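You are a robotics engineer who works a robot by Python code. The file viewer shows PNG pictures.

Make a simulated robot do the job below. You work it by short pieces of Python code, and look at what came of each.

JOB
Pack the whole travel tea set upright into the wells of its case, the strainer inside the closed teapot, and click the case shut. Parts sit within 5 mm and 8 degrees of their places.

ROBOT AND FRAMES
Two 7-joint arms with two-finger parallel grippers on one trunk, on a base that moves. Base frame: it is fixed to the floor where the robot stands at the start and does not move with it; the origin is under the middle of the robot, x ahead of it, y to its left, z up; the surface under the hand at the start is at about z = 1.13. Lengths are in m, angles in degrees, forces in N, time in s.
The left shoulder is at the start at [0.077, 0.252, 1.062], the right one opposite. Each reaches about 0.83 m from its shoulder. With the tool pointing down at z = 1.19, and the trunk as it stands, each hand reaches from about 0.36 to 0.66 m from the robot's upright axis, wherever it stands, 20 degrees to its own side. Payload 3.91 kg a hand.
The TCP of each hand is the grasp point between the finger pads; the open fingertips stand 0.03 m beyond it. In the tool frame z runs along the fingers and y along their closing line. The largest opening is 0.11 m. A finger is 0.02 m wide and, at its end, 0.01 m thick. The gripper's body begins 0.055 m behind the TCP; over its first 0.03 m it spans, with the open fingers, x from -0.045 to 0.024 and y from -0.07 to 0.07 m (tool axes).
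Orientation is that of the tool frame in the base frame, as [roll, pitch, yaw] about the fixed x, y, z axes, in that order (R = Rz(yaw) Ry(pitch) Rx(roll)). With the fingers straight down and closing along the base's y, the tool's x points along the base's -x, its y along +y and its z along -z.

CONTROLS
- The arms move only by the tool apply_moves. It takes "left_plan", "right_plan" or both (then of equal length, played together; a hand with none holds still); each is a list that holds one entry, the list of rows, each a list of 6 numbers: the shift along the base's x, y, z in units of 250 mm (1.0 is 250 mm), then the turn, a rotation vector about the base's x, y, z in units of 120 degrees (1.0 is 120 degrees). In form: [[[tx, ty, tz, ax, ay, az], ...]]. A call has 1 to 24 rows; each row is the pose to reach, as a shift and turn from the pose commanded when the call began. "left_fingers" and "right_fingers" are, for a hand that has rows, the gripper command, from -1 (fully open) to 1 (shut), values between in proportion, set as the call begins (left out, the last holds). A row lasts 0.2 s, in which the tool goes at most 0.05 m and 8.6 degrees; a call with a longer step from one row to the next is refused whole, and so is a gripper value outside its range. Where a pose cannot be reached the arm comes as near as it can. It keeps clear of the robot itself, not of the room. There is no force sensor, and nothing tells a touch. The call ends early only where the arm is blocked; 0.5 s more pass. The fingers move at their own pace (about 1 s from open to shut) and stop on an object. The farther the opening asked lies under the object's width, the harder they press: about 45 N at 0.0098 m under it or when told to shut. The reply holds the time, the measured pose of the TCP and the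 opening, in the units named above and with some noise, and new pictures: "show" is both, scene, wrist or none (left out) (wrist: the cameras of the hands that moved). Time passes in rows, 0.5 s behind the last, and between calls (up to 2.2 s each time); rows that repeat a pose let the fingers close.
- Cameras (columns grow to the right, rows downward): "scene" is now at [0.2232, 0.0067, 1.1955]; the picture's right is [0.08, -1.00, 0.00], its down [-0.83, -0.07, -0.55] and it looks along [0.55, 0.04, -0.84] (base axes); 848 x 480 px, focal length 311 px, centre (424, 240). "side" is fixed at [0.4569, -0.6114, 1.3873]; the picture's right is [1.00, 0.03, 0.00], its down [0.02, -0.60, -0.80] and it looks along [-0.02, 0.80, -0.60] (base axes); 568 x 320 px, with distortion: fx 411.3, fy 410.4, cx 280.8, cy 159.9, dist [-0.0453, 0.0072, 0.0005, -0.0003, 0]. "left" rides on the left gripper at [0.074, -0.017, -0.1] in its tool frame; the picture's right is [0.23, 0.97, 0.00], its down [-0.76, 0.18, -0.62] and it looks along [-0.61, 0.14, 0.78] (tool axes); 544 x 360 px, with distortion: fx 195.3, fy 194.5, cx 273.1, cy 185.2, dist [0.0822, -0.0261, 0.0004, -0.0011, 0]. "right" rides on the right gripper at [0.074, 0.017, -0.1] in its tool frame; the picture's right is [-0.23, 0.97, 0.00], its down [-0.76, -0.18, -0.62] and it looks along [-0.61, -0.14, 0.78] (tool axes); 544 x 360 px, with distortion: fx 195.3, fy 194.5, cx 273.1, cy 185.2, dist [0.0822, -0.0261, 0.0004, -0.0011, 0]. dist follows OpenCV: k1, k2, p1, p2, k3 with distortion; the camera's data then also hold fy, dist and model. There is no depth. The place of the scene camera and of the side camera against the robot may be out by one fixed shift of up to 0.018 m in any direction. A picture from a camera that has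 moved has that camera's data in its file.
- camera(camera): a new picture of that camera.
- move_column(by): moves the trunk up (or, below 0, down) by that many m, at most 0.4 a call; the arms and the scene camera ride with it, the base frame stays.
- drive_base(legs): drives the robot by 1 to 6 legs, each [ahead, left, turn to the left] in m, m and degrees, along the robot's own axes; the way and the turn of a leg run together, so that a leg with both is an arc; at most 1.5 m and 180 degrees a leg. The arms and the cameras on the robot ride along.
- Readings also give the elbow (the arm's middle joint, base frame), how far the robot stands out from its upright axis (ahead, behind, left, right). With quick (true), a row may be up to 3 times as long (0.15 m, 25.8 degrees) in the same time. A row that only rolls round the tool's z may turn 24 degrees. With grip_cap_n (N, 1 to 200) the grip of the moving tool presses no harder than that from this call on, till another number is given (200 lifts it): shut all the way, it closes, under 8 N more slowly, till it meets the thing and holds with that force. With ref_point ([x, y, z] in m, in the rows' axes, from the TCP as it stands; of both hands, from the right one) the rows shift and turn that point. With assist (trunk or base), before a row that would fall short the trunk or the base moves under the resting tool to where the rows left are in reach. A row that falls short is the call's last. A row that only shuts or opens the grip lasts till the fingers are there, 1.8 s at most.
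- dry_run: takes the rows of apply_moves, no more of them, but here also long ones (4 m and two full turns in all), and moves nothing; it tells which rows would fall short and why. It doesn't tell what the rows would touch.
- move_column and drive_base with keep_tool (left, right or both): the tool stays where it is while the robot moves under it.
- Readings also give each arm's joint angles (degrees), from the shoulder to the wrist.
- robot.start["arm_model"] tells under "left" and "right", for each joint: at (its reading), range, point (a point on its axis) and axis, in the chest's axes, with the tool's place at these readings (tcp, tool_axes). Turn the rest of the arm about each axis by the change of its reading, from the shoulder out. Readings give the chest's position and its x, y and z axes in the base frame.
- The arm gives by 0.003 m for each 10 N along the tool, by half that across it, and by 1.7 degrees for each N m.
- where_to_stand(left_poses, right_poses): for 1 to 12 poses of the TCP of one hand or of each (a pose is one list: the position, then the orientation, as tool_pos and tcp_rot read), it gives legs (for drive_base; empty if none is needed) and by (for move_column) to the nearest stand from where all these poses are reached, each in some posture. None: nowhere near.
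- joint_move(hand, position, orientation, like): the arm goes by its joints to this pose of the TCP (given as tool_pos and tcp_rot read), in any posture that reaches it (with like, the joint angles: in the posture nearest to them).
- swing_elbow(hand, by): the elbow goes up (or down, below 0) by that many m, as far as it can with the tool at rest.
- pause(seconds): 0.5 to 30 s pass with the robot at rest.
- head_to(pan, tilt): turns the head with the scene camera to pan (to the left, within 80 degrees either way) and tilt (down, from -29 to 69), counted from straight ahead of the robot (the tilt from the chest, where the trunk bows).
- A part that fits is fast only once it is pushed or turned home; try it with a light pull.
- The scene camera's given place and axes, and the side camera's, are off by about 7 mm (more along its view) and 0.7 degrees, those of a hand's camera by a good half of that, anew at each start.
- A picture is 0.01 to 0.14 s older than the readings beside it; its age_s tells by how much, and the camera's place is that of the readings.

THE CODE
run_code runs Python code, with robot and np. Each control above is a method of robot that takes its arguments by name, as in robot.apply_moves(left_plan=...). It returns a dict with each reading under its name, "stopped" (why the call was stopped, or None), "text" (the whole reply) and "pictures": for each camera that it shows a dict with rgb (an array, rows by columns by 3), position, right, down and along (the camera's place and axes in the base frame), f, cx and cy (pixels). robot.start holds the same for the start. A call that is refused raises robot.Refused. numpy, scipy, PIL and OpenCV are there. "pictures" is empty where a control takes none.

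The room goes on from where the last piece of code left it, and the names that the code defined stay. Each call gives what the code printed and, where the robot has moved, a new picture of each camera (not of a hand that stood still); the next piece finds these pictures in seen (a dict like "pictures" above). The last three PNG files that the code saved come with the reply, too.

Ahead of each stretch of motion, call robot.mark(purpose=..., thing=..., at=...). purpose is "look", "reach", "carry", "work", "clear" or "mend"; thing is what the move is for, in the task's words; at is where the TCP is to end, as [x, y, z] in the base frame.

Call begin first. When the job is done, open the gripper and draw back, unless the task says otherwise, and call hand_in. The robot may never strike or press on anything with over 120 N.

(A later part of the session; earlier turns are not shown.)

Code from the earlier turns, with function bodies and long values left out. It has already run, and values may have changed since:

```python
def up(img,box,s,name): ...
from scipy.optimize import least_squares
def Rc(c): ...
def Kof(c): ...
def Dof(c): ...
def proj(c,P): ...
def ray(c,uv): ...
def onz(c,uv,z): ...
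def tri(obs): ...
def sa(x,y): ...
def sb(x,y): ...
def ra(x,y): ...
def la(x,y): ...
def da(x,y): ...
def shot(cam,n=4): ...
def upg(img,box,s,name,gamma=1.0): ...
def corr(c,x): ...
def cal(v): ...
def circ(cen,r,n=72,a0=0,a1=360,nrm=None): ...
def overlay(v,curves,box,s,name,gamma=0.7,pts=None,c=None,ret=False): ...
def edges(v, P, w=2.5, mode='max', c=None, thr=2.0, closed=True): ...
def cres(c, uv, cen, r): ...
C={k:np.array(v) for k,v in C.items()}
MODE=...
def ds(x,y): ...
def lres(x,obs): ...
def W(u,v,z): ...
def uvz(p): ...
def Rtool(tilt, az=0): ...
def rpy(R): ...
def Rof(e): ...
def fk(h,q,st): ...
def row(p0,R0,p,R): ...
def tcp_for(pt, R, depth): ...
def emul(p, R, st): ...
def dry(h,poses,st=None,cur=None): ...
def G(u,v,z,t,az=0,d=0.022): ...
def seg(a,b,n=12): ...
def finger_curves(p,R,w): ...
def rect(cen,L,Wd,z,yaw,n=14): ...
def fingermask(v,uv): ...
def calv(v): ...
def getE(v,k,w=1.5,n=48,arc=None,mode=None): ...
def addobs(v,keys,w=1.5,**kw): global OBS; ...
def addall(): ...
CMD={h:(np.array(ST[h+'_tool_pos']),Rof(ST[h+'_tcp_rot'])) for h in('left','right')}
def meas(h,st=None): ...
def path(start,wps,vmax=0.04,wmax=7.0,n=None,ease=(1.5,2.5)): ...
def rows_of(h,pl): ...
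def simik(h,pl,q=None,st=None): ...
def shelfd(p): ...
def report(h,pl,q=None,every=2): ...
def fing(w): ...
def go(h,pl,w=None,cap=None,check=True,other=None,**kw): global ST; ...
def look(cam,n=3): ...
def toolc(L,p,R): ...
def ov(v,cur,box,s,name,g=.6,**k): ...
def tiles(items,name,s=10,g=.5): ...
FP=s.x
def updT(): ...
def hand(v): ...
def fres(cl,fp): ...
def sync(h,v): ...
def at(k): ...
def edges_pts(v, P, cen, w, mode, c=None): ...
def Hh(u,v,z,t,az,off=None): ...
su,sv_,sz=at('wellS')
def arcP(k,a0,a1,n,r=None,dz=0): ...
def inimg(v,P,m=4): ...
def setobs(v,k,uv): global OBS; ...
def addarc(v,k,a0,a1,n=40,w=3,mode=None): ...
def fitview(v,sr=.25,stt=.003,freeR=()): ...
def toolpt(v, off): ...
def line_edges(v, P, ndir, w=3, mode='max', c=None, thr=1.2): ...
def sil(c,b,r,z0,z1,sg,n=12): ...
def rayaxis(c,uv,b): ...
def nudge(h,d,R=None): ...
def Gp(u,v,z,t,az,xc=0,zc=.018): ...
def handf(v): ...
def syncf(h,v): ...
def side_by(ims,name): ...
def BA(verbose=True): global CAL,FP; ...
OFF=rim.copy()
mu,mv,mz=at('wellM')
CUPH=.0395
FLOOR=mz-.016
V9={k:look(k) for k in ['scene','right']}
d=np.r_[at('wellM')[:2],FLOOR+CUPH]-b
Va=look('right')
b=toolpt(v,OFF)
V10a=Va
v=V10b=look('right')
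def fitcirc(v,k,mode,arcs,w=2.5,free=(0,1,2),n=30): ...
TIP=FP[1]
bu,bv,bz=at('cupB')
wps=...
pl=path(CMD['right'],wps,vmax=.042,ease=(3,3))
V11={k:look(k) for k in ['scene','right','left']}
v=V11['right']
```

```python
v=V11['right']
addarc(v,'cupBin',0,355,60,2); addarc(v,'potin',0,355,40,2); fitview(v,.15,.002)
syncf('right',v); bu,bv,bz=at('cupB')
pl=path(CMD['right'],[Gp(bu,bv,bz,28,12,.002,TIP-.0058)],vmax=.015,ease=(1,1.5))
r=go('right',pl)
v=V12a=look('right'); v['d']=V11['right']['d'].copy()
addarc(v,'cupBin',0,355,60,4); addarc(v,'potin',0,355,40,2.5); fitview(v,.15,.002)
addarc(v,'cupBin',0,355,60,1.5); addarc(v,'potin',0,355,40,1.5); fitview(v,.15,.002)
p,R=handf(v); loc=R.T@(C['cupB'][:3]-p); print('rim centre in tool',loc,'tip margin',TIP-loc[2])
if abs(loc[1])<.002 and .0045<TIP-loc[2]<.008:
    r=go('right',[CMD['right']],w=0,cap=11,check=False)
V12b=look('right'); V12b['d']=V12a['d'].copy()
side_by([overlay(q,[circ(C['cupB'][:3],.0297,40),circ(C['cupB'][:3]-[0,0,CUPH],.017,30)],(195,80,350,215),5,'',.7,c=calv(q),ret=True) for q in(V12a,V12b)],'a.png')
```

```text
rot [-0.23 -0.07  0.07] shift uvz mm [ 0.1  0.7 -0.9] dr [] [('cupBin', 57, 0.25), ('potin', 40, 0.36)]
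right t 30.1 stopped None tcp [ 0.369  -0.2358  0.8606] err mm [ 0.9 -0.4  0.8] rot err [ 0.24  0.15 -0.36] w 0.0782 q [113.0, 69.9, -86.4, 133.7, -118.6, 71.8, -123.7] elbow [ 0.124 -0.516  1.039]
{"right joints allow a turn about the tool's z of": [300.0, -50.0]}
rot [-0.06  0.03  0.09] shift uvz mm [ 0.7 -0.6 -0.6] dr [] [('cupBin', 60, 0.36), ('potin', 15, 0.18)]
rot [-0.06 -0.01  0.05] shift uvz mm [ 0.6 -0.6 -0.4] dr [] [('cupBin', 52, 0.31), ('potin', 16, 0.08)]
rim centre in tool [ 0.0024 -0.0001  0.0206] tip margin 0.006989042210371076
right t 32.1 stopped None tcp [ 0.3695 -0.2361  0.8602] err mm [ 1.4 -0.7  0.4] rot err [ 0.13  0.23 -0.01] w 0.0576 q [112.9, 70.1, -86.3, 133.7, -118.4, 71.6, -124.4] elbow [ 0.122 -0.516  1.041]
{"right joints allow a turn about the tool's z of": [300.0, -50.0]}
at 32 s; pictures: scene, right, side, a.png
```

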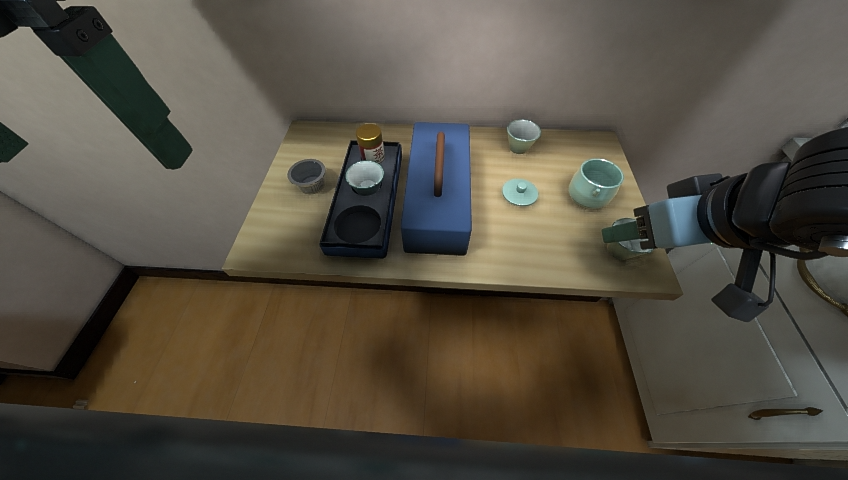

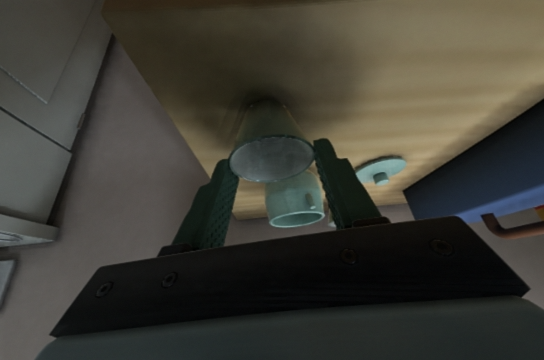

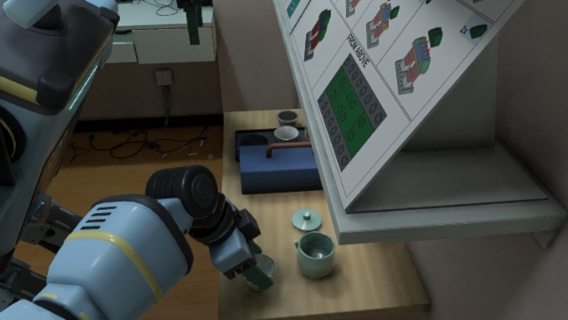

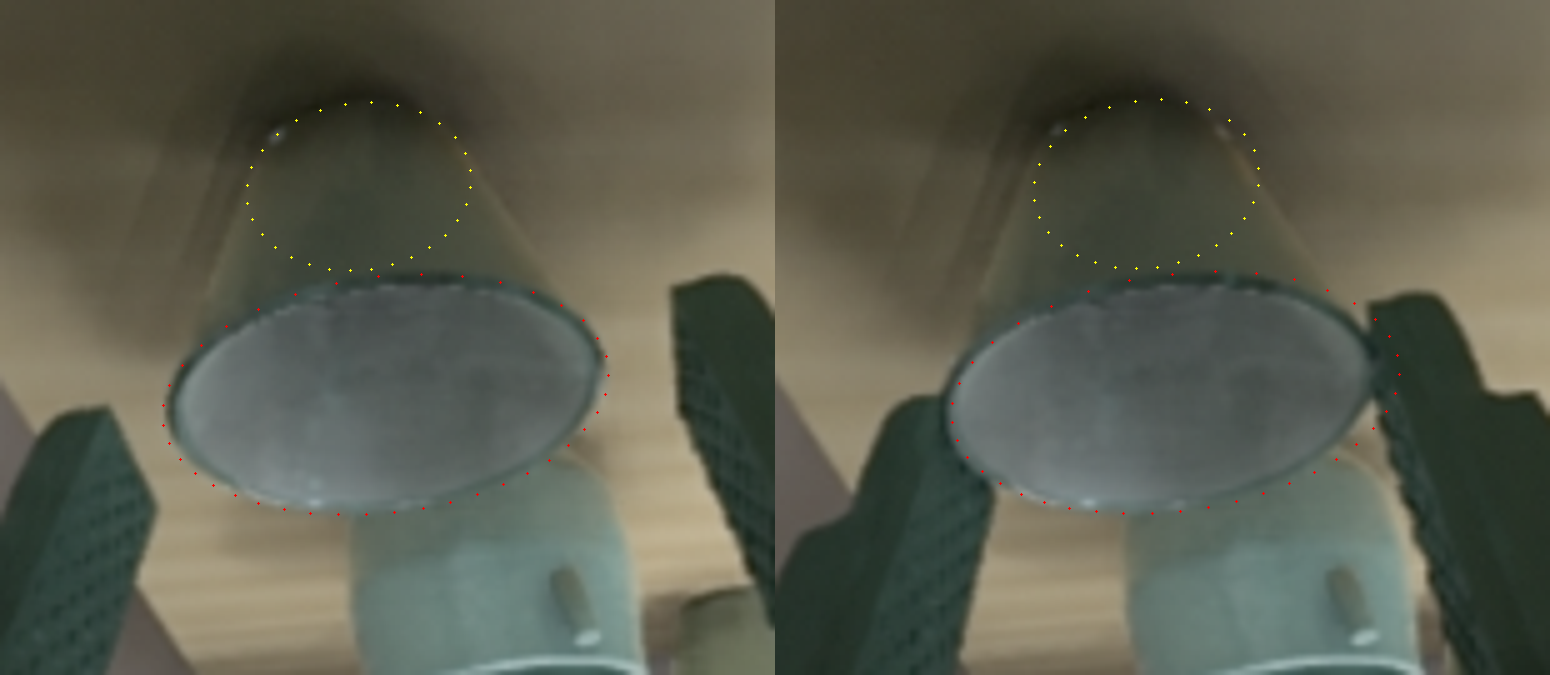

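```python
syncf('right',V12a); OFF=loc.copy(); OFF[1]=0
s1u,s1v=mu,mv-.0005
wps=[Hh(.376,-.23,.865,28,12),Hh(.376,-.17,.905,28,12),Hh(.376,-.07,.935,28,12),Hh(.38,.02,.945,28,12),Hh(.405,.11,.935,28,12),Hh(.45,.148,.912,28,12),Hh(s1u,s1v,.896,28,12),Hh(s1u,s1v,.877,28,12)]
pl=path(CMD['right'],wps,vmax=.038,ease=(3,4)); report('right',pl,every=2)
robot.mark(purpose='carry',thing='second tea cup',at=[float(x) for x in Hh(mu,mv,FLOOR+CUPH+.009,28,12)[0]])
r=go('right',pl)
V13={k:look(k) for k in ['scene','right']}
v=V13['right']
addarc(v,'wellL',-80,80,50,4); addarc(v,'strin',0,355,60,3); fitview(v,.15,.002)
b=toolpt(v,OFF); print('rim',uvz(b))
C['s1']=np.r_[W(s1u,s1v,FLOOR+CUPH),.0292]
ov(v,[circ(b,.0292,40),circ(C['s1'][:3],.0292,40)]+[circ(C[k][:3],C[k][3],72) for k in('wellM','wellL','strin')],(170,20,450,230),5,'a.png',.55)
```

```text
0 tcp [ 0.369 -0.235  0.865] wr [ 0.282 -0.253  1.033] el [ 0.12 -0.52  1.04] shelf wr 0.185 fore 0.185 cam [ 0.256 -0.241  0.919] [ 113.   70.  -86.  134. -118.   72. -124.] 
2 tcp [ 0.368 -0.212  0.905] wr [ 0.281 -0.23   1.073] el [ 0.14 -0.51  1.05] shelf wr 0.171 fore 0.171 cam [ 0.255 -0.218  0.959] [ 118.   66.  -83.  135. -113.   79. -121.] 
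4 tcp [ 0.368 -0.145  0.935] wr [ 0.281 -0.163  1.103] el [ 0.21 -0.46  1.07] shelf wr 0.166 fore 0.166 cam [ 0.255 -0.151  0.989] [ 122.   52.  -81.  133. -110.   86. -111.] 
6 tcp [ 0.369 -0.074  0.954] wr [ 0.281 -0.092  1.122] el [ 0.26 -0.4   1.08] shelf wr 0.166 fore 0.166 cam [ 0.255 -0.081  1.008] [ 125.   38.  -81.  129. -109.   91. -103.] 
8 tcp [ 0.371 -0.001  0.964] wr [ 0.283 -0.02   1.131] el [ 0.29 -0.33  1.09] shelf wr 0.164 fore 0.156 cam [ 0.257 -0.008  1.017] [ 127.   24.  -82.  121. -109.   94.  -97.] 
10 tcp [0.384 0.071 0.961] wr [0.297 0.052 1.129] el [ 0.31 -0.25  1.09] shelf wr 0.150 fore 0.139 cam [0.271 0.064 1.014] [ 127.   12.  -83.  109. -111.   93.  -96.] 
12 tcp [0.418 0.132 0.945] wr [0.331 0.113 1.113] el [ 0.31 -0.19  1.09] shelf wr 0.116 fore 0.116 cam [0.305 0.125 0.999] [ 126.    1.  -85.   93. -113.   89. -101.] 
14 tcp [0.457 0.15  0.915] wr [0.37  0.132 1.082] el [ 0.31 -0.17  1.07] shelf wr 0.084 fore 0.084 cam [0.344 0.143 0.968] [ 124.   -2.  -88.   82. -116.   84. -107.] 
16 tcp [0.457 0.15  0.896] wr [0.37  0.132 1.064] el [ 0.31 -0.17  1.06] shelf wr 0.093 fore 0.093 cam [0.344 0.143 0.95 ] [ 122.   -2.  -89.   82. -117.   83. -106.] 
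right t 36.1 stopped None tcp [0.4574 0.1486 0.8984] err mm [ 0.3 -1.5  2.1] rot err [0.  0.  0.5] w 0.0576 q [122.3, -1.8, -89.0, 82.8, -117.1, 82.7, -106.2] elbow [ 0.31  -0.176  1.06 ]
{"right joints allow a turn about the tool's z of": [300.0, -70.0]}
rot [ 0.53 -0.19  0.07] shift uvz mm [1.9 0.8 1.1] dr [] [('wellL', 35, 0.18), ('strin', 58, 0.51)]
rim [0.4653 0.1504 0.8773]
at 36 s; pictures: scene, right, side, a.png
```

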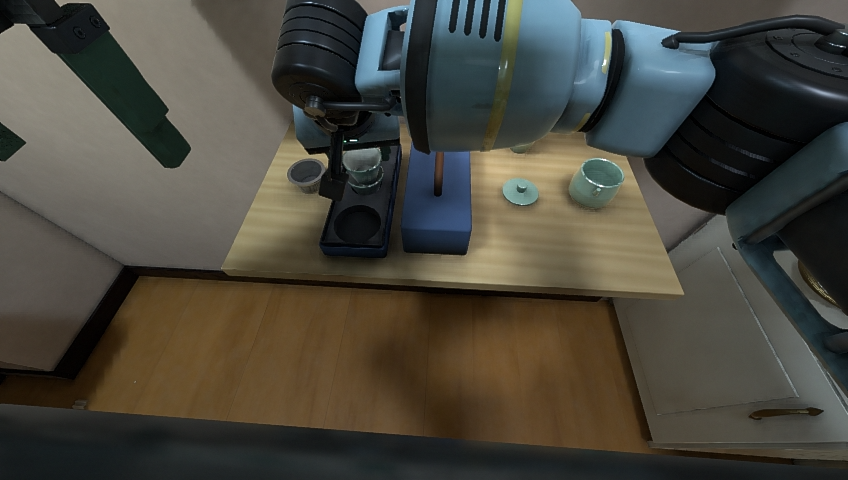

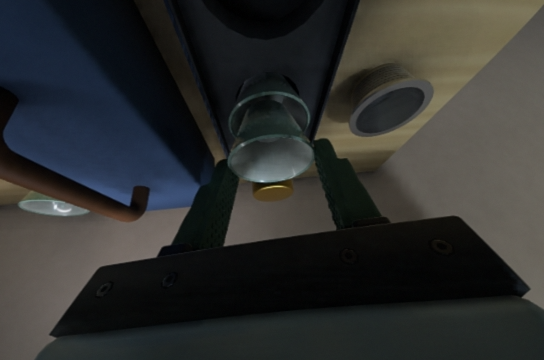

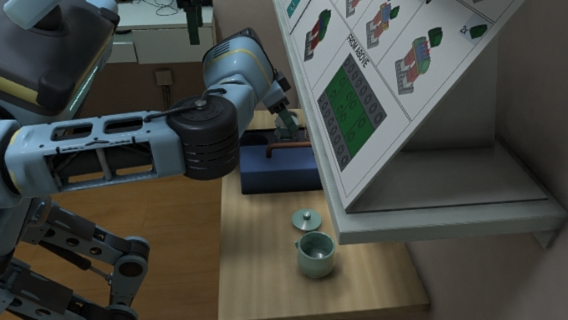

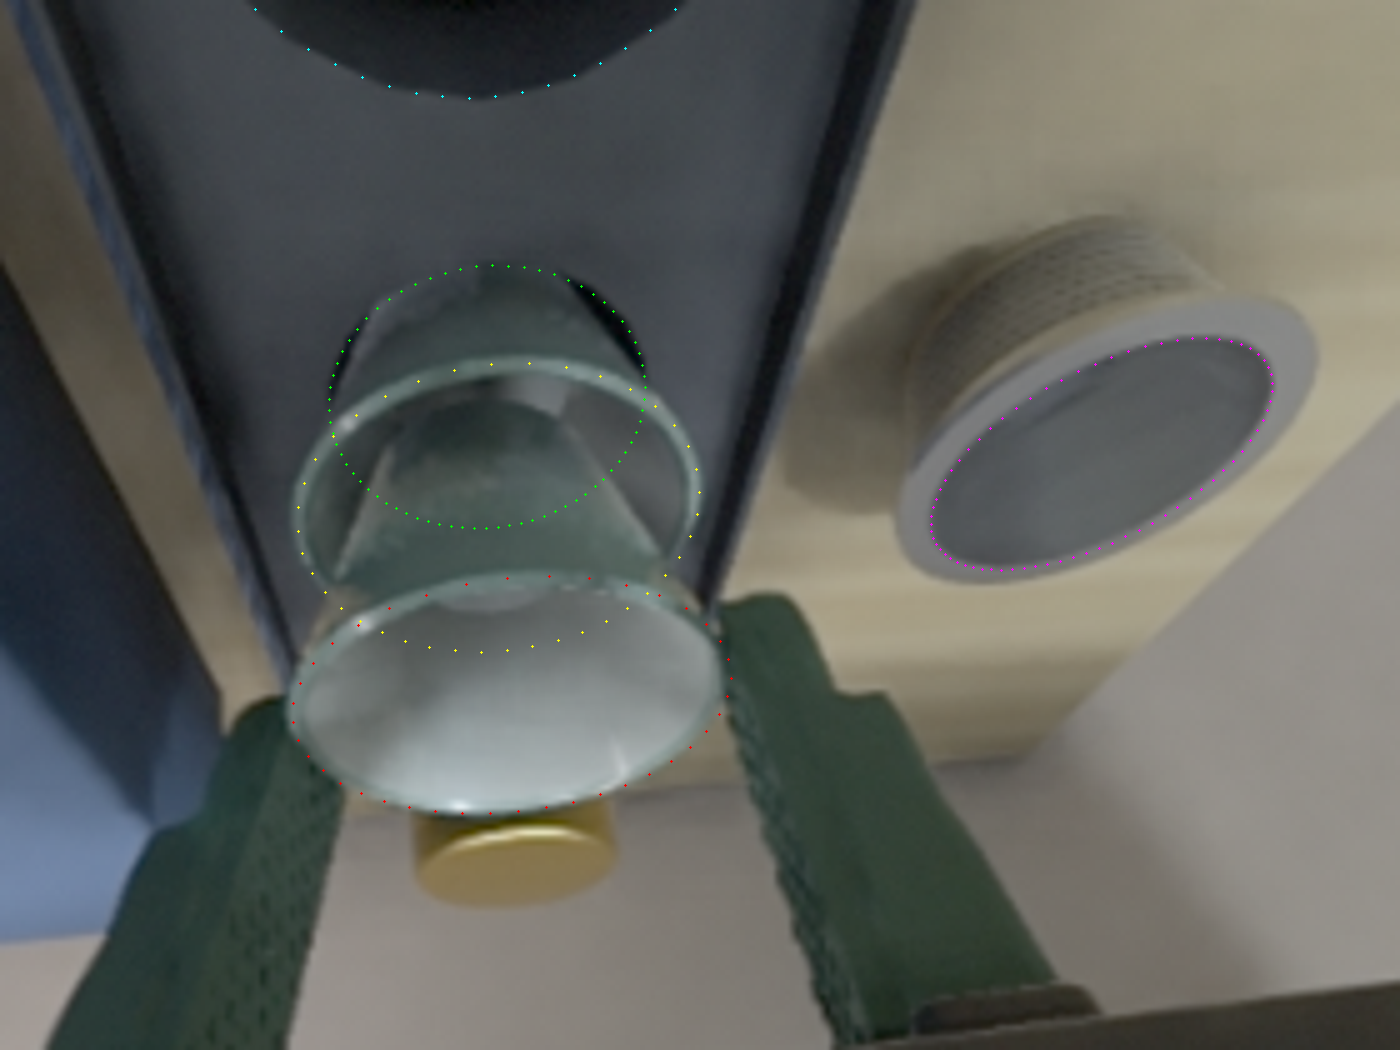

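```python
v=V13['right']
addarc(v,'wellL',-80,80,50,2); addarc(v,'strin',0,355,60,1.5); addarc(v,'wellM',95,140,12,2); fitview(v,.15,.002)
b=uvz(toolpt(v,OFF)); print(b)
C['s1']=np.r_[W(s1u,s1v,FLOOR+CUPH),.0297]
fitcirc(v,'s1','down',[(80,280)],w=2,free=(0,1),n=40)
d=np.r_[(at('s1')[:2]+[mu,mv])/2,FLOOR+CUPH+.0108]-b; print(d)
assert abs(d[0])<.004 and abs(d[1])<.004
pl=path(CMD['right'],[nudge('right',(d[0],d[1],-.009)),nudge('right',d)],vmax=.01,ease=(1,2))
r=go('right',pl)
v=V14a=look('right'); v['d']=V13['right']['d'].copy()
addarc(v,'wellL',-80,80,50,4); addarc(v,'strin',0,355,60,3); fitview(v,.15,.002)
addarc(v,'wellL',-80,80,50,2); addarc(v,'strin',0,355,60,1.5); fitview(v,.15,.002)
b=toolpt(v,OFF); print('rim',uvz(b)-at('s1'))
ov(v,[circ(b,.0295,40),circ(C['s1'][:3],.0297,40)]+[circ(C[k][:3],C[k][3],72) for k in('wellM','wellL','strin')],(190,70,360,210),7,'a.png',.55)
```

```text
rot [-0.06 -0.1   0.15] shift uvz mm [0.6 0.4 0.3] dr [] [('wellL', 35, 0.25), ('strin', 54, 0.12), ('wellM', 10, 0.26)]
[0.4648 0.1501 0.8777]
s1 [0.464  0.1513 0.8461] 0.0297 40 0.11
[-0.0005  0.0016 -0.0208]
right t 37.2 stopped None tcp [0.4578 0.1494 0.8793] err mm [ 1.2 -2.3  3.8] rot err [ 0.02 -0.1   0.5 ] w 0.0576 q [120.7, -2.1, -90.5, 82.6, -118.8, 81.2, -105.3] elbow [ 0.313 -0.171  1.049]
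{"right joints allow a turn about the tool's z of": [300.0, -70.0]}
rot [ 0.04 -0.05  0.16] shift uvz mm [ 1.9 -0.4 -0.2] dr [] [('wellL', 46, 0.23), ('strin', 54, 0.26)]
rot [-0.1  -0.04  0.19] shift uvz mm [ 1.7 -0.5 -0.3] dr [] [('wellL', 45, 0.2), ('strin', 56, 0.11)]
rim [0.0002 0.001  0.0119]
at 37 s; pictures: scene, right, side, a.png
```

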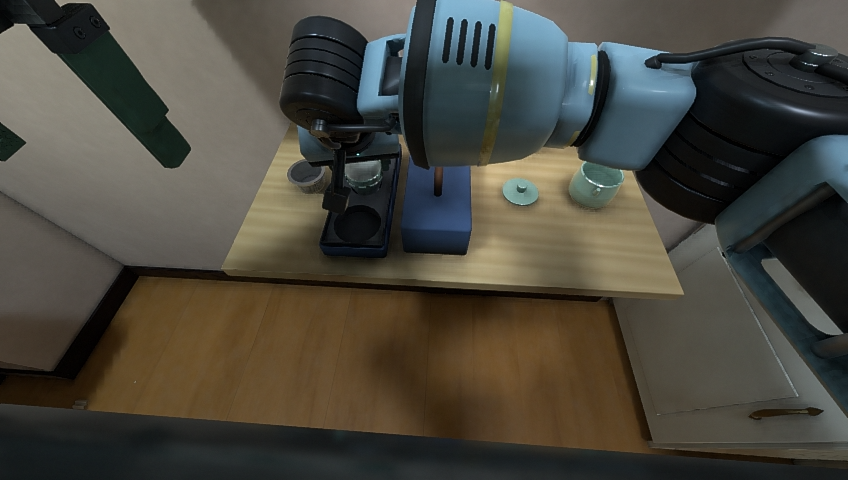

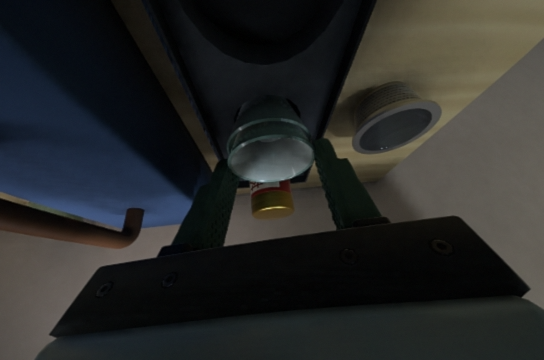

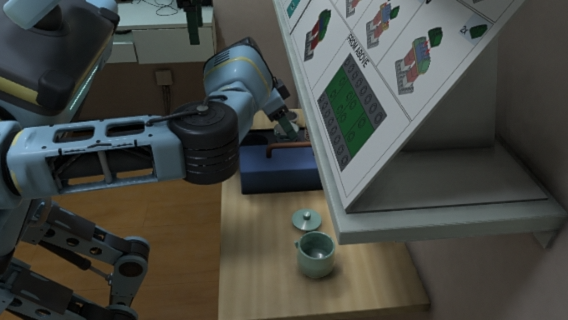

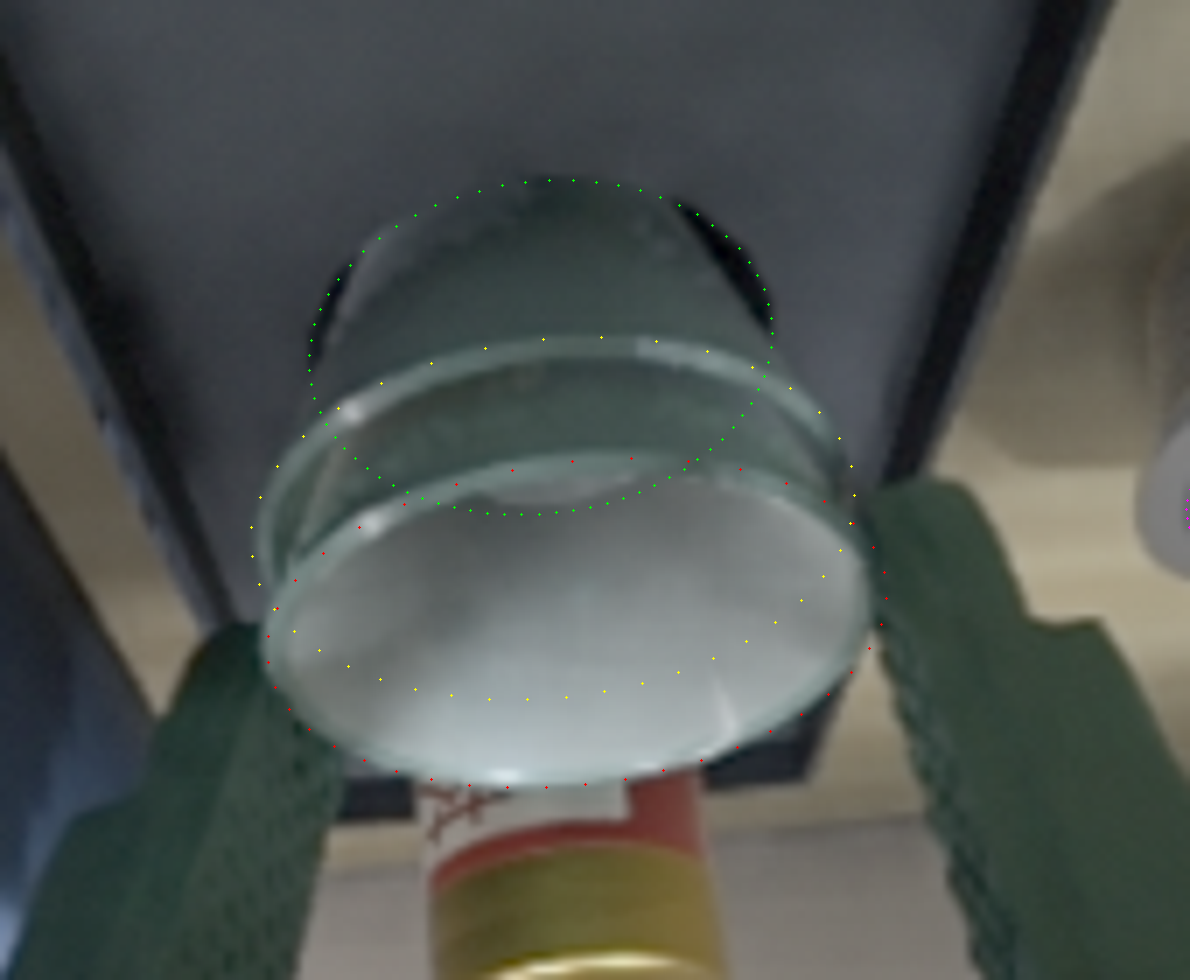

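```python
robot.mark(purpose='clear',thing='second tea cup',at=[float(x) for x in CMD['right'][0]])
r=go('right',[CMD['right']],w=.074,check=False)
v=V14b=look('right'); v['d']=V14a['d'].copy()
addarc(v,'wellL',-80,80,50,4); addarc(v,'strin',0,355,60,3); fitview(v,.15,.002)
addarc(v,'wellL',-80,80,50,2); addarc(v,'strin',0,355,60,1.5); fitview(v,.15,.002)
print(uvz(toolpt(v,OFF))-at('s1'))
ov(v,[circ(C['s1'][:3]+[0,0,.01],.0295,40),circ(C['s1'][:3],.0297,40)],(190,70,360,210),7,'a.png',.55)
```

```text
right t 37.8 stopped None tcp [0.4579 0.1509 0.8755] err mm [ 1.3 -0.8 -0. ] rot err [0.13 0.23 0.39] w 0.0735 q [120.5, -2.1, -90.5, 82.3, -118.5, 81.2, -105.6] elbow [ 0.313 -0.171  1.051]
{"right joints allow a turn about the tool's z of": [300.0, -70.0]}
rot [-0.13 -0.02  0.11] shift uvz mm [ 0.5 -0.2 -0.6] dr [] [('wellL', 45, 0.18), ('strin', 40, 0.09)]
rot [-0.13 -0.02  0.13] shift uvz mm [ 0.5 -0.2 -0.7] dr [] [('wellL', 46, 0.21), ('strin', 46, 0.09)]
[0.0001 0.0011 0.0097]
at 38 s; pictures: scene, right, side, a.png
```

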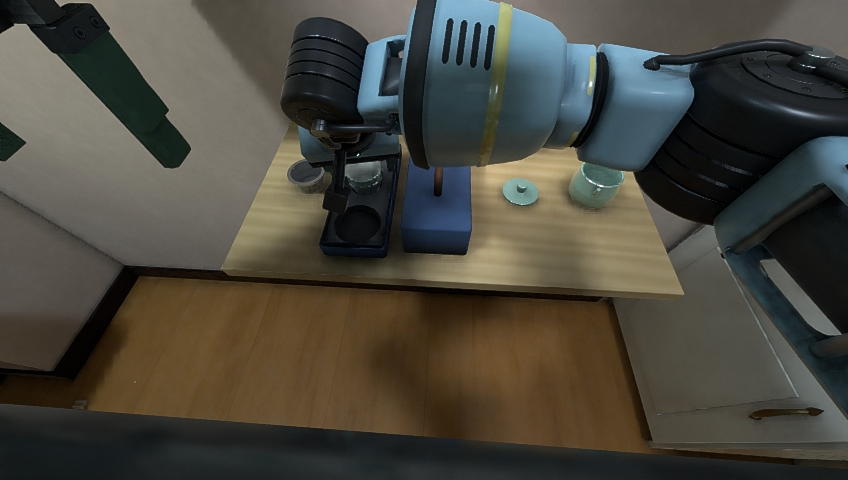

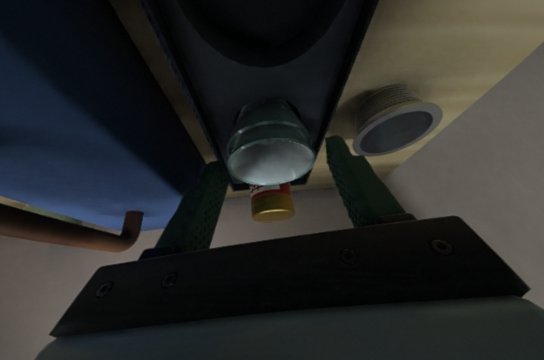

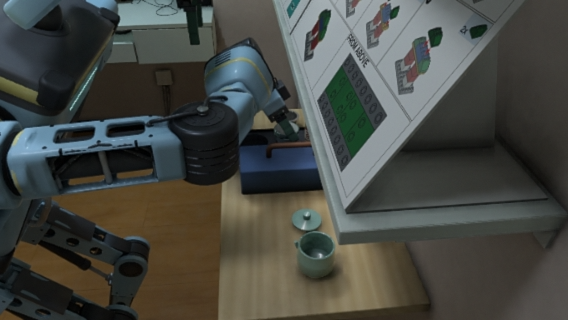

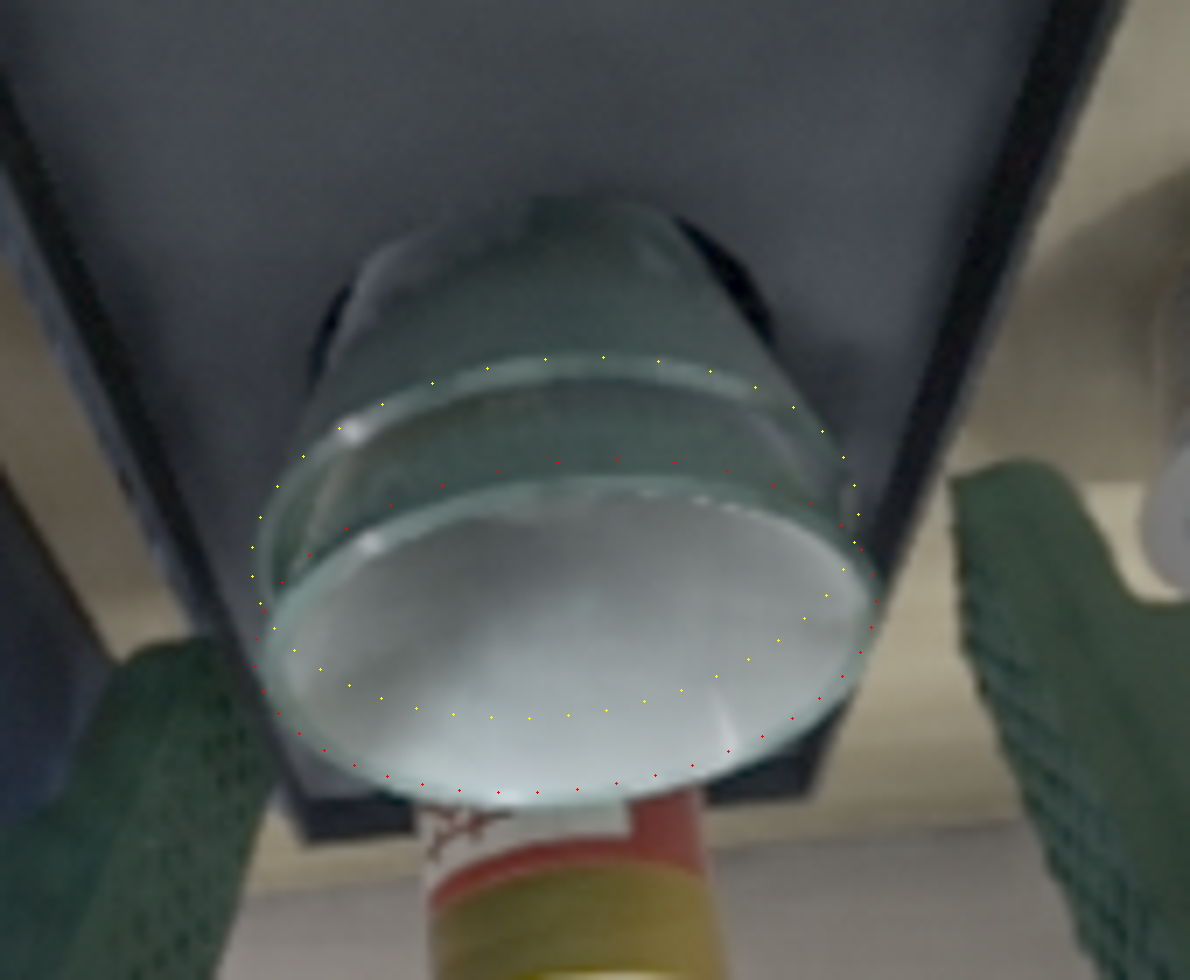

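```python
syncf('right',V14b)
cu,cv_,cz=at('cupC')
wps=[Gp(.452,.15,.888,28,12),Gp(.415,.11,.925,29,12),Gp(.388,.02,.932,31,10),Gp(.412,-.075,.915,34,7),Gp(.49,-.11,.886,35,5),Gp(cu-.019,cv_-.002,cz+.022,35,5)]
pl=path(CMD['right'],wps,vmax=.042,ease=(3,3)); report('right',pl,every=2)
robot.mark(purpose='reach',thing='third tea cup',at=[float(x) for x in Gp(cu,cv_,cz,35,5)[0]])
r=go('right',pl,w=.078)
V15={k:look(k) for k in ['scene','right','left']}
v=V15['right']
C['cupCin']=np.r_[C['cupC'][:3]-[0,0,.0006],C['cupAin'][3]]; MODE['cupCin']='down'
ov(v,[circ(C[k][:3],C[k][3],60) for k in('cupCin','potlid','potin')],(0,0,400,240),3.5,'a.png',.7)
ov(V15['scene'],[circ(C['s1'][:3]+[0,0,.0118],.0297,40)]+[circ(C[k][:3],C[k][3],40) for k in('wellL','strin')],(280,110,420,265),6,'b.png',.7)
```

```text
0 tcp [0.454 0.151 0.881] wr [0.368 0.131 1.049] el [ 0.31 -0.17  1.05] shelf wr 0.103 fore 0.103 cam [0.341 0.143 0.935] [ 121.   -2.  -90.   83. -118.   82. -105.] 
2 tcp [0.428 0.137 0.923] wr [0.34  0.118 1.091] el [ 0.31 -0.19  1.07] shelf wr 0.110 fore 0.110 cam [0.314 0.13  0.976] [ 125.    1.  -87.   91. -115.   87. -101.] 
4 tcp [0.392 0.073 0.945] wr [0.3   0.054 1.11 ] el [ 0.31 -0.25  1.09] shelf wr 0.147 fore 0.138 cam [0.277 0.067 0.995] [ 126.   12.  -85.  109. -114.   92.  -95.] 
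6 tcp [ 0.378 -0.005  0.946] wr [ 0.28  -0.021  1.108] el [ 0.29 -0.33  1.08] shelf wr 0.167 fore 0.156 cam [ 0.262 -0.007  0.992] [ 126.   25.  -85.  123. -115.   93.  -93.] 
8 tcp [ 0.403 -0.077  0.93 ] wr [ 0.297 -0.09   1.087] el [ 0.26 -0.4   1.07] shelf wr 0.153 fore 0.153 cam [ 0.284 -0.074  0.971] [ 124.   38.  -86.  127. -120.   88.  -98.] 
10 tcp [ 0.47  -0.109  0.904] wr [ 0.361 -0.119  1.06 ] el [ 0.25 -0.41  1.05] shelf wr 0.103 fore 0.103 cam [ 0.351 -0.103  0.944] [ 121.   41.  -88.  116. -124.   80. -107.] 
12 tcp [ 0.539 -0.115  0.883] wr [ 0.43  -0.124  1.039] el [ 0.27 -0.39  1.04] shelf wr 0.079 fore 0.079 cam [ 0.42  -0.108  0.922] [ 119.   36.  -89.  100. -124.   72. -116.] 
14 tcp [ 0.564 -0.112  0.876] wr [ 0.456 -0.122  1.032] el [ 0.28 -0.37  1.04] shelf wr 0.084 fore 0.084 cam [ 0.445 -0.106  0.916] [ 119.   33.  -89.   93. -123.   70. -119.] 
right t 41.2 stopped None tcp [ 0.5643 -0.1125  0.8775] err mm [ 0.2 -0.   1.3] rot err [-0.58  0.05 -0.2 ] w 0.0775 q [118.1, 33.1, -88.5, 92.7, -123.7, 70.5, -119.9] elbow [ 0.278 -0.373  1.038]
{"right joints allow a turn about the tool's z of": [330.0, -60.0]}
at 41 s; pictures: scene, right, side, a.png, b.png
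```

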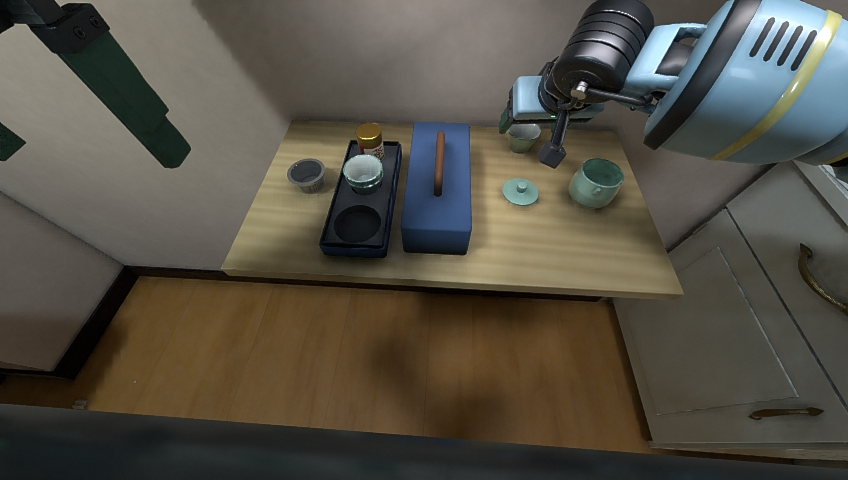

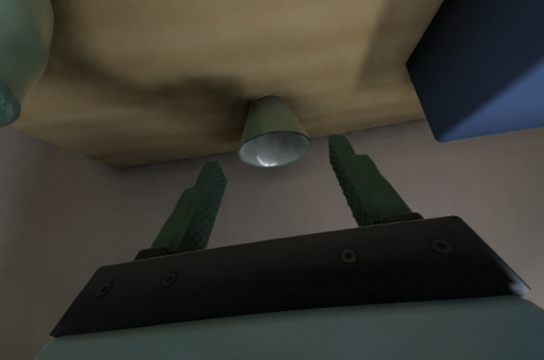

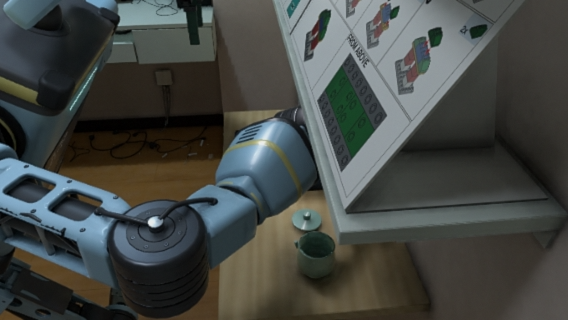

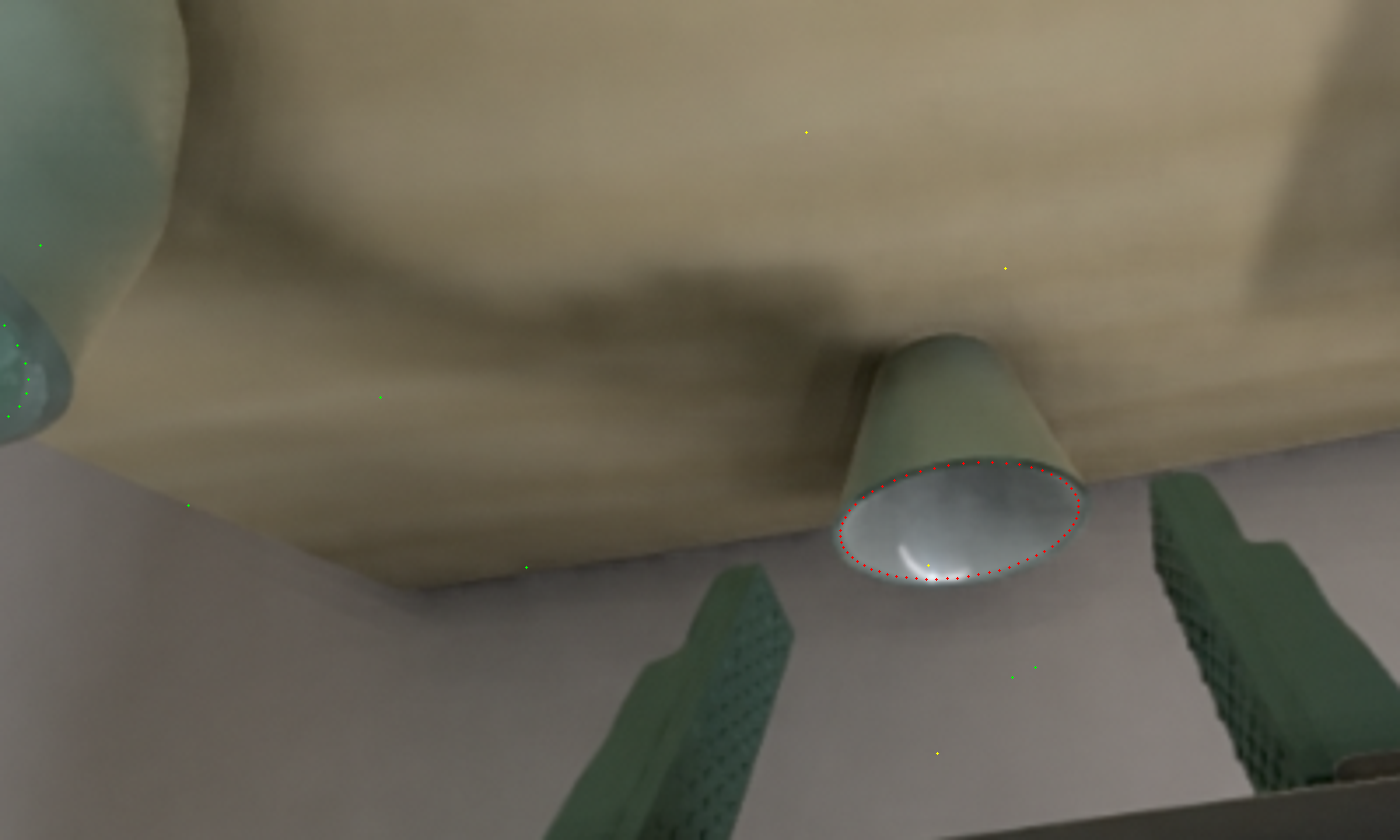

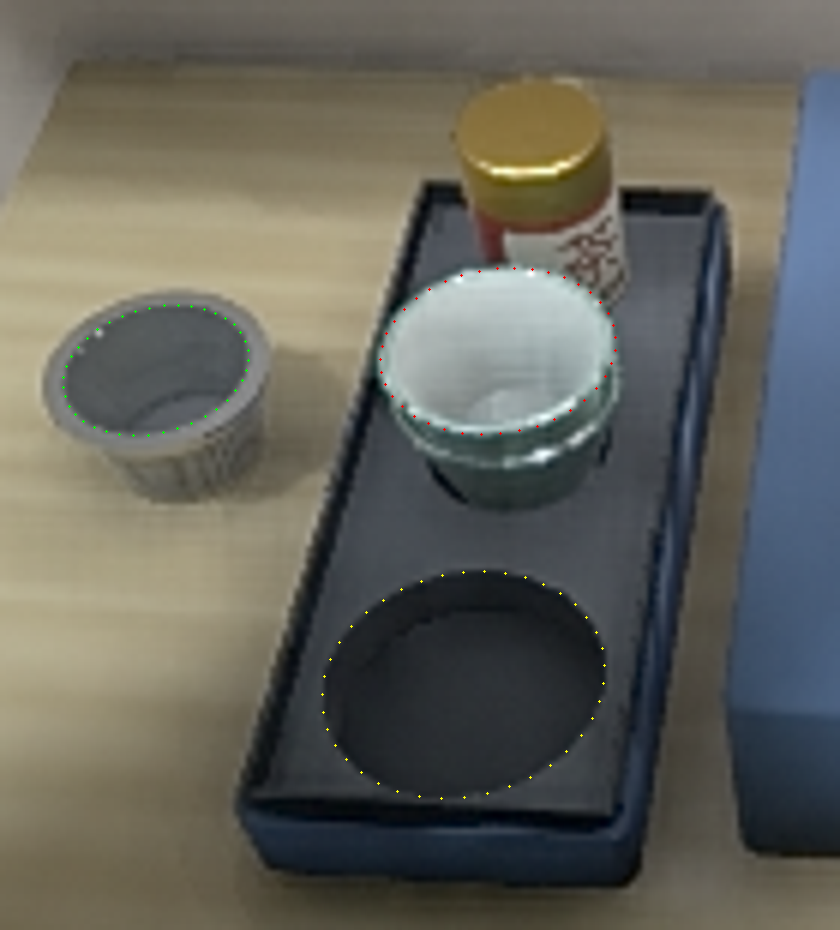

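```python
v=V15['right']
addarc(v,'cupCin',30,330,50,1.5); fitview(v,.12,.0012)
syncf('right',v); cu,cv_,cz=at('cupC')
pl=path(CMD['right'],[Gp(cu,cv_,cz,35,5,.002,TIP-.0068)],vmax=.015,ease=(1,1.5))
r=go('right',pl)
v=V16a=look('right'); v['d']=V15['right']['d'].copy()
addarc(v,'cupCin',30,330,50,3.5); fitview(v,.12,.0012)
addarc(v,'cupCin',30,330,50,1.5); fitview(v,.12,.0012)
p,R=handf(v); loc=R.T@(C['cupC'][:3]-p); print('rim centre in tool',loc,'tip margin',TIP-loc[2])
if abs(loc[1])<.002 and .005<TIP-loc[2]<.009:
    r=go('right',[CMD['right']],w=0,cap=11,check=False)
V16b=look('right'); V16b['d']=V16a['d'].copy()
side_by([overlay(q,[circ(C['cupC'][:3],.0297,40),circ(C['cupC'][:3]-[0,0,CUPH],.017,30)],(195,80,350,215),5,'',.7,c=calv(q),ret=True) for q in(V16a,V16b)],'a.png')
```

```text
rot [-0.03  0.02  0.1 ] shift uvz mm [ 1.1 -0.2 -1.3] dr [] [('cupCin', 47, 0.31)]
right t 42.3 stopped None tcp [ 0.5857 -0.1115  0.8615] err mm [ 2.6 -1.   3.8] rot err [0.15 0.11 0.31] w 0.0775 q [117.3, 31.1, -89.9, 86.9, -123.2, 66.3, -122.3] elbow [ 0.28  -0.362  1.034]
{"right joints allow a turn about the tool's z of": [330.0, -60.0]}
rot [-0.07  0.05  0.42] shift uvz mm [ 1.5 -0.1 -2.4] dr [] [('cupCin', 46, 0.45)]
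rot [-0.06  0.04  0.37] shift uvz mm [ 1.6 -0.1 -2.4] dr [] [('cupCin', 46, 0.48)]
rim centre in tool [0.0037 0.001  0.02  ] tip margin 0.007598682172686704
right t 43.8 stopped None tcp [ 0.5858 -0.1115  0.8613] err mm [ 2.7 -1.   3.6] rot err [0.15 0.11 0.31] w 0.0583 q [117.3, 31.1, -89.9, 86.9, -123.2, 66.3, -122.3] elbow [ 0.28  -0.362  1.034]
{"right joints allow a turn about the tool's z of": [330.0, -60.0]}
at 44 s; pictures: scene, right, side, a.png
```

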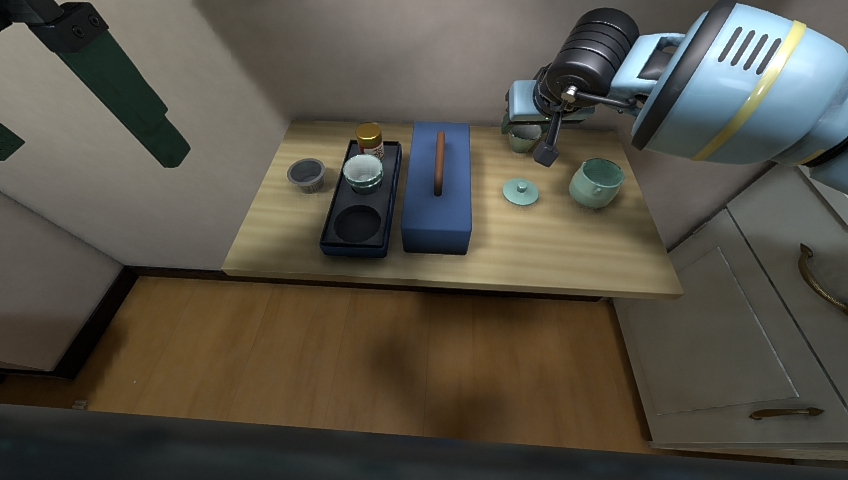

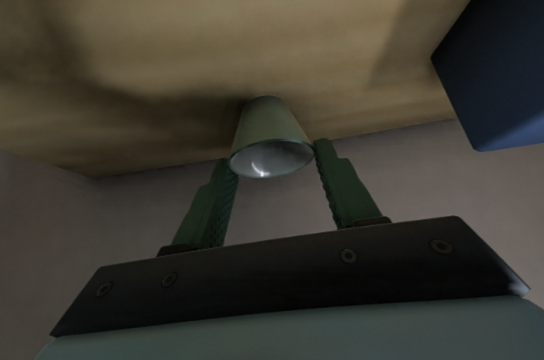

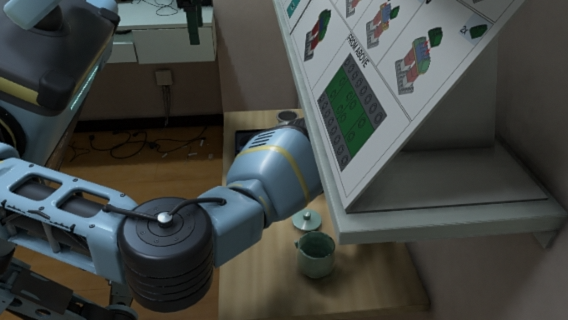

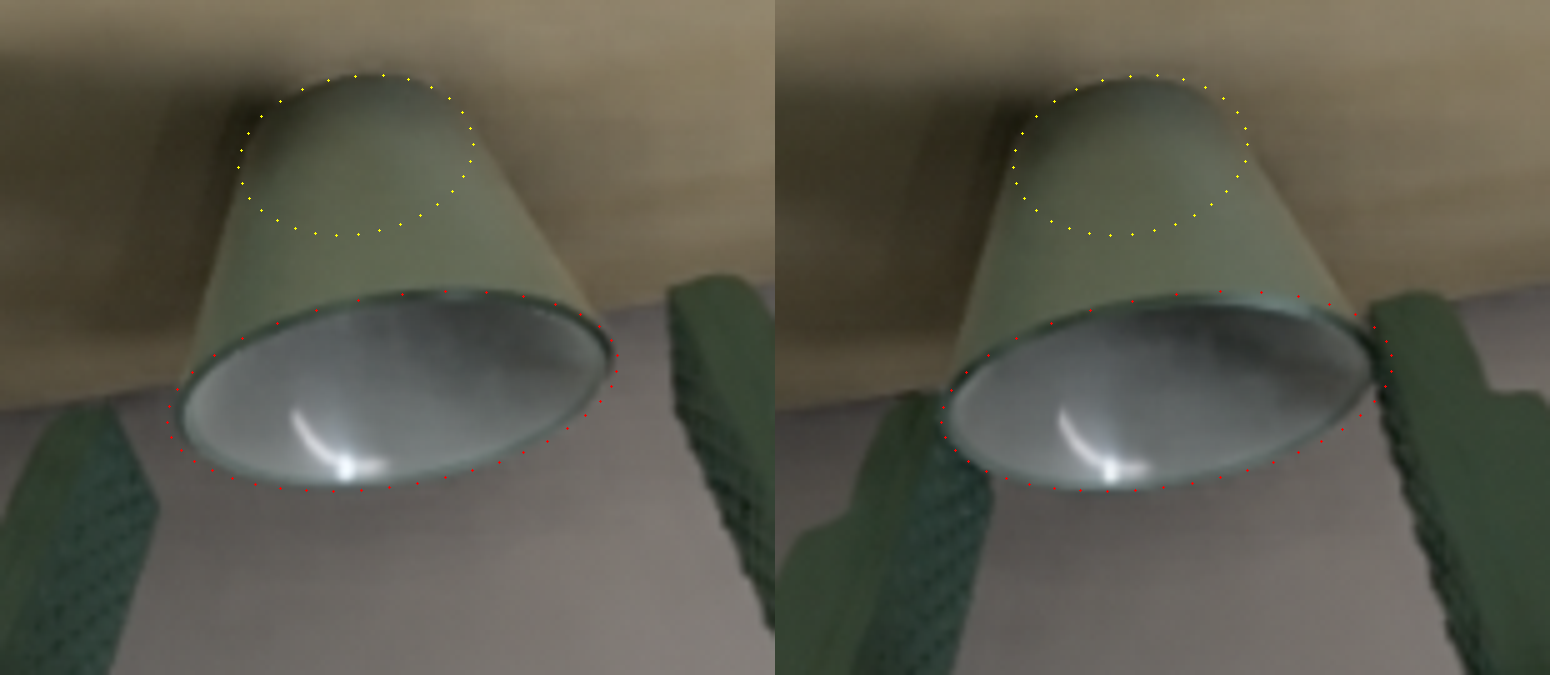

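```python
OFF=np.array([.003,0,.0212]); R=handf(V16a)[1]; CMD['right']=(C['cupC'][:3]+W(0,-.0008,0)-R@OFF,R)
s1u,s1v=at('s1')[:2]; NEST=.0118
wps=[Hh(.587,-.11,.855,35,5),Hh(.53,-.108,.876,35,5),Hh(.455,-.10,.905,35,6),Hh(.40,-.06,.937,35,8),Hh(.384,.02,.948,35,10),Hh(.405,.11,.94,35,12),Hh(.45,.149,.921,35,12),Hh(s1u,s1v+.0005,.908,35,12),Hh(s1u,s1v+.0005,.889,35,12)]
pl=path(CMD['right'],wps,vmax=.036,ease=(3,4)); report('right',pl,every=2)
robot.mark(purpose='carry',thing='third tea cup',at=[float(x) for x in Hh(mu,mv,FLOOR+CUPH+2*NEST,35,12)[0]])
r=go('right',pl)
V17={k:look(k) for k in ['scene','right']}
v=V17['right']
addarc(v,'wellL',-80,80,50,5); addarc(v,'strin',0,355,60,3); fitview(v,.15,.002)
addarc(v,'wellL',-80,80,50,2); addarc(v,'strin',0,355,60,1.5); fitview(v,.15,.002)
b=toolpt(v,OFF); print('rim',uvz(b))
C['s2']=np.r_[C['s1'][:3]+[0,0,NEST],.0297]
ov(v,[circ(b,.0295,40),circ(C['s2'][:3],.0297,40)]+[circ(C[k][:3],C[k][3],72) for k in('wellM','wellL','strin')],(170,0,450,210),5,'a.png',.55)
```

```text
0 tcp [ 0.582 -0.111  0.864] wr [ 0.473 -0.121  1.02 ] el [ 0.28 -0.36  1.03] shelf wr 0.096 fore 0.094 cam [ 0.463 -0.105  0.904] [ 118.   31.  -90.   88. -123.   67. -122.] 
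2 tcp [ 0.544 -0.11   0.888] wr [ 0.436 -0.119  1.044] el [ 0.27 -0.38  1.05] shelf wr 0.073 fore 0.073 cam [ 0.425 -0.103  0.928] [ 120.   35.  -89.   98. -123.   72. -117.] 
4 tcp [ 0.477 -0.105  0.911] wr [ 0.369 -0.115  1.067] el [ 0.26 -0.4   1.06] shelf wr 0.092 fore 0.092 cam [ 0.358 -0.099  0.95 ] [ 122.   40.  -88.  114. -123.   79. -108.] 
6 tcp [ 0.416 -0.088  0.94 ] wr [ 0.308 -0.101  1.096] el [ 0.26 -0.4   1.07] shelf wr 0.141 fore 0.141 cam [ 0.297 -0.085  0.98 ] [ 125.   40.  -86.  125. -119.   87. -101.] 
8 tcp [ 0.379 -0.034  0.962] wr [ 0.272 -0.05   1.118] el [ 0.28 -0.36  1.09] shelf wr 0.175 fore 0.167 cam [ 0.26  -0.035  1.002] [ 128.   31.  -84.  127. -116.   92.  -94.] 
10 tcp [0.377 0.036 0.967] wr [0.27  0.017 1.122] el [ 0.3  -0.29  1.1 ] shelf wr 0.177 fore 0.143 cam [0.258 0.032 1.006] [ 129.   18.  -84.  120. -116.   94.  -91.] 
12 tcp [0.394 0.105 0.96 ] wr [0.288 0.082 1.115] el [ 0.31 -0.22  1.1 ] shelf wr 0.159 fore 0.135 cam [0.275 0.097 0.999] [ 128.    7.  -86.  107. -118.   91.  -93.] 
14 tcp [0.44  0.147 0.941] wr [0.333 0.124 1.096] el [ 0.31 -0.18  1.08] shelf wr 0.116 fore 0.116 cam [0.321 0.139 0.98 ] [ 127.    0.  -88.   92. -120.   86.  -99.] 
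16 tcp [0.454 0.15  0.913] wr [0.348 0.127 1.068] el [ 0.31 -0.18  1.07] shelf wr 0.110 fore 0.110 cam [0.336 0.142 0.952] [ 124.   -1.  -90.   88. -123.   82. -100.] 
17 tcp [0.454 0.15  0.908] wr [0.348 0.127 1.064] el [ 0.31 -0.18  1.07] shelf wr 0.112 fore 0.112 cam [0.336 0.142 0.948] [ 124.   -1.  -91.   88. -123.   82. -100.] 
right t 47.9 stopped None tcp [0.4545 0.1497 0.9086] err mm [ 0.  -0.1  0.5] rot err [-0.58 -0.02 -0.4 ] w 0.0582 q [123.1, -1.1, -90.5, 87.7, -123.5, 82.7, -100.6] elbow [ 0.312 -0.178  1.064]
{"right joints allow a turn about the tool's z of": [300.0, -80.0]}
rot [ 0.32 -0.3   0.07] shift uvz mm [0.2 0.7 1.3] dr [] [('wellL', 22, 0.27), ('strin', 59, 0.33)]
rot [-0.03 -0.13  0.2 ] shift uvz mm [-0.4  0.2  0.5] dr [] [('wellL', 22, 0.27), ('strin', 54, 0.09)]
rim [0.4639 0.1516 0.8888]
at 48 s; pictures: scene, right, side, a.png
```

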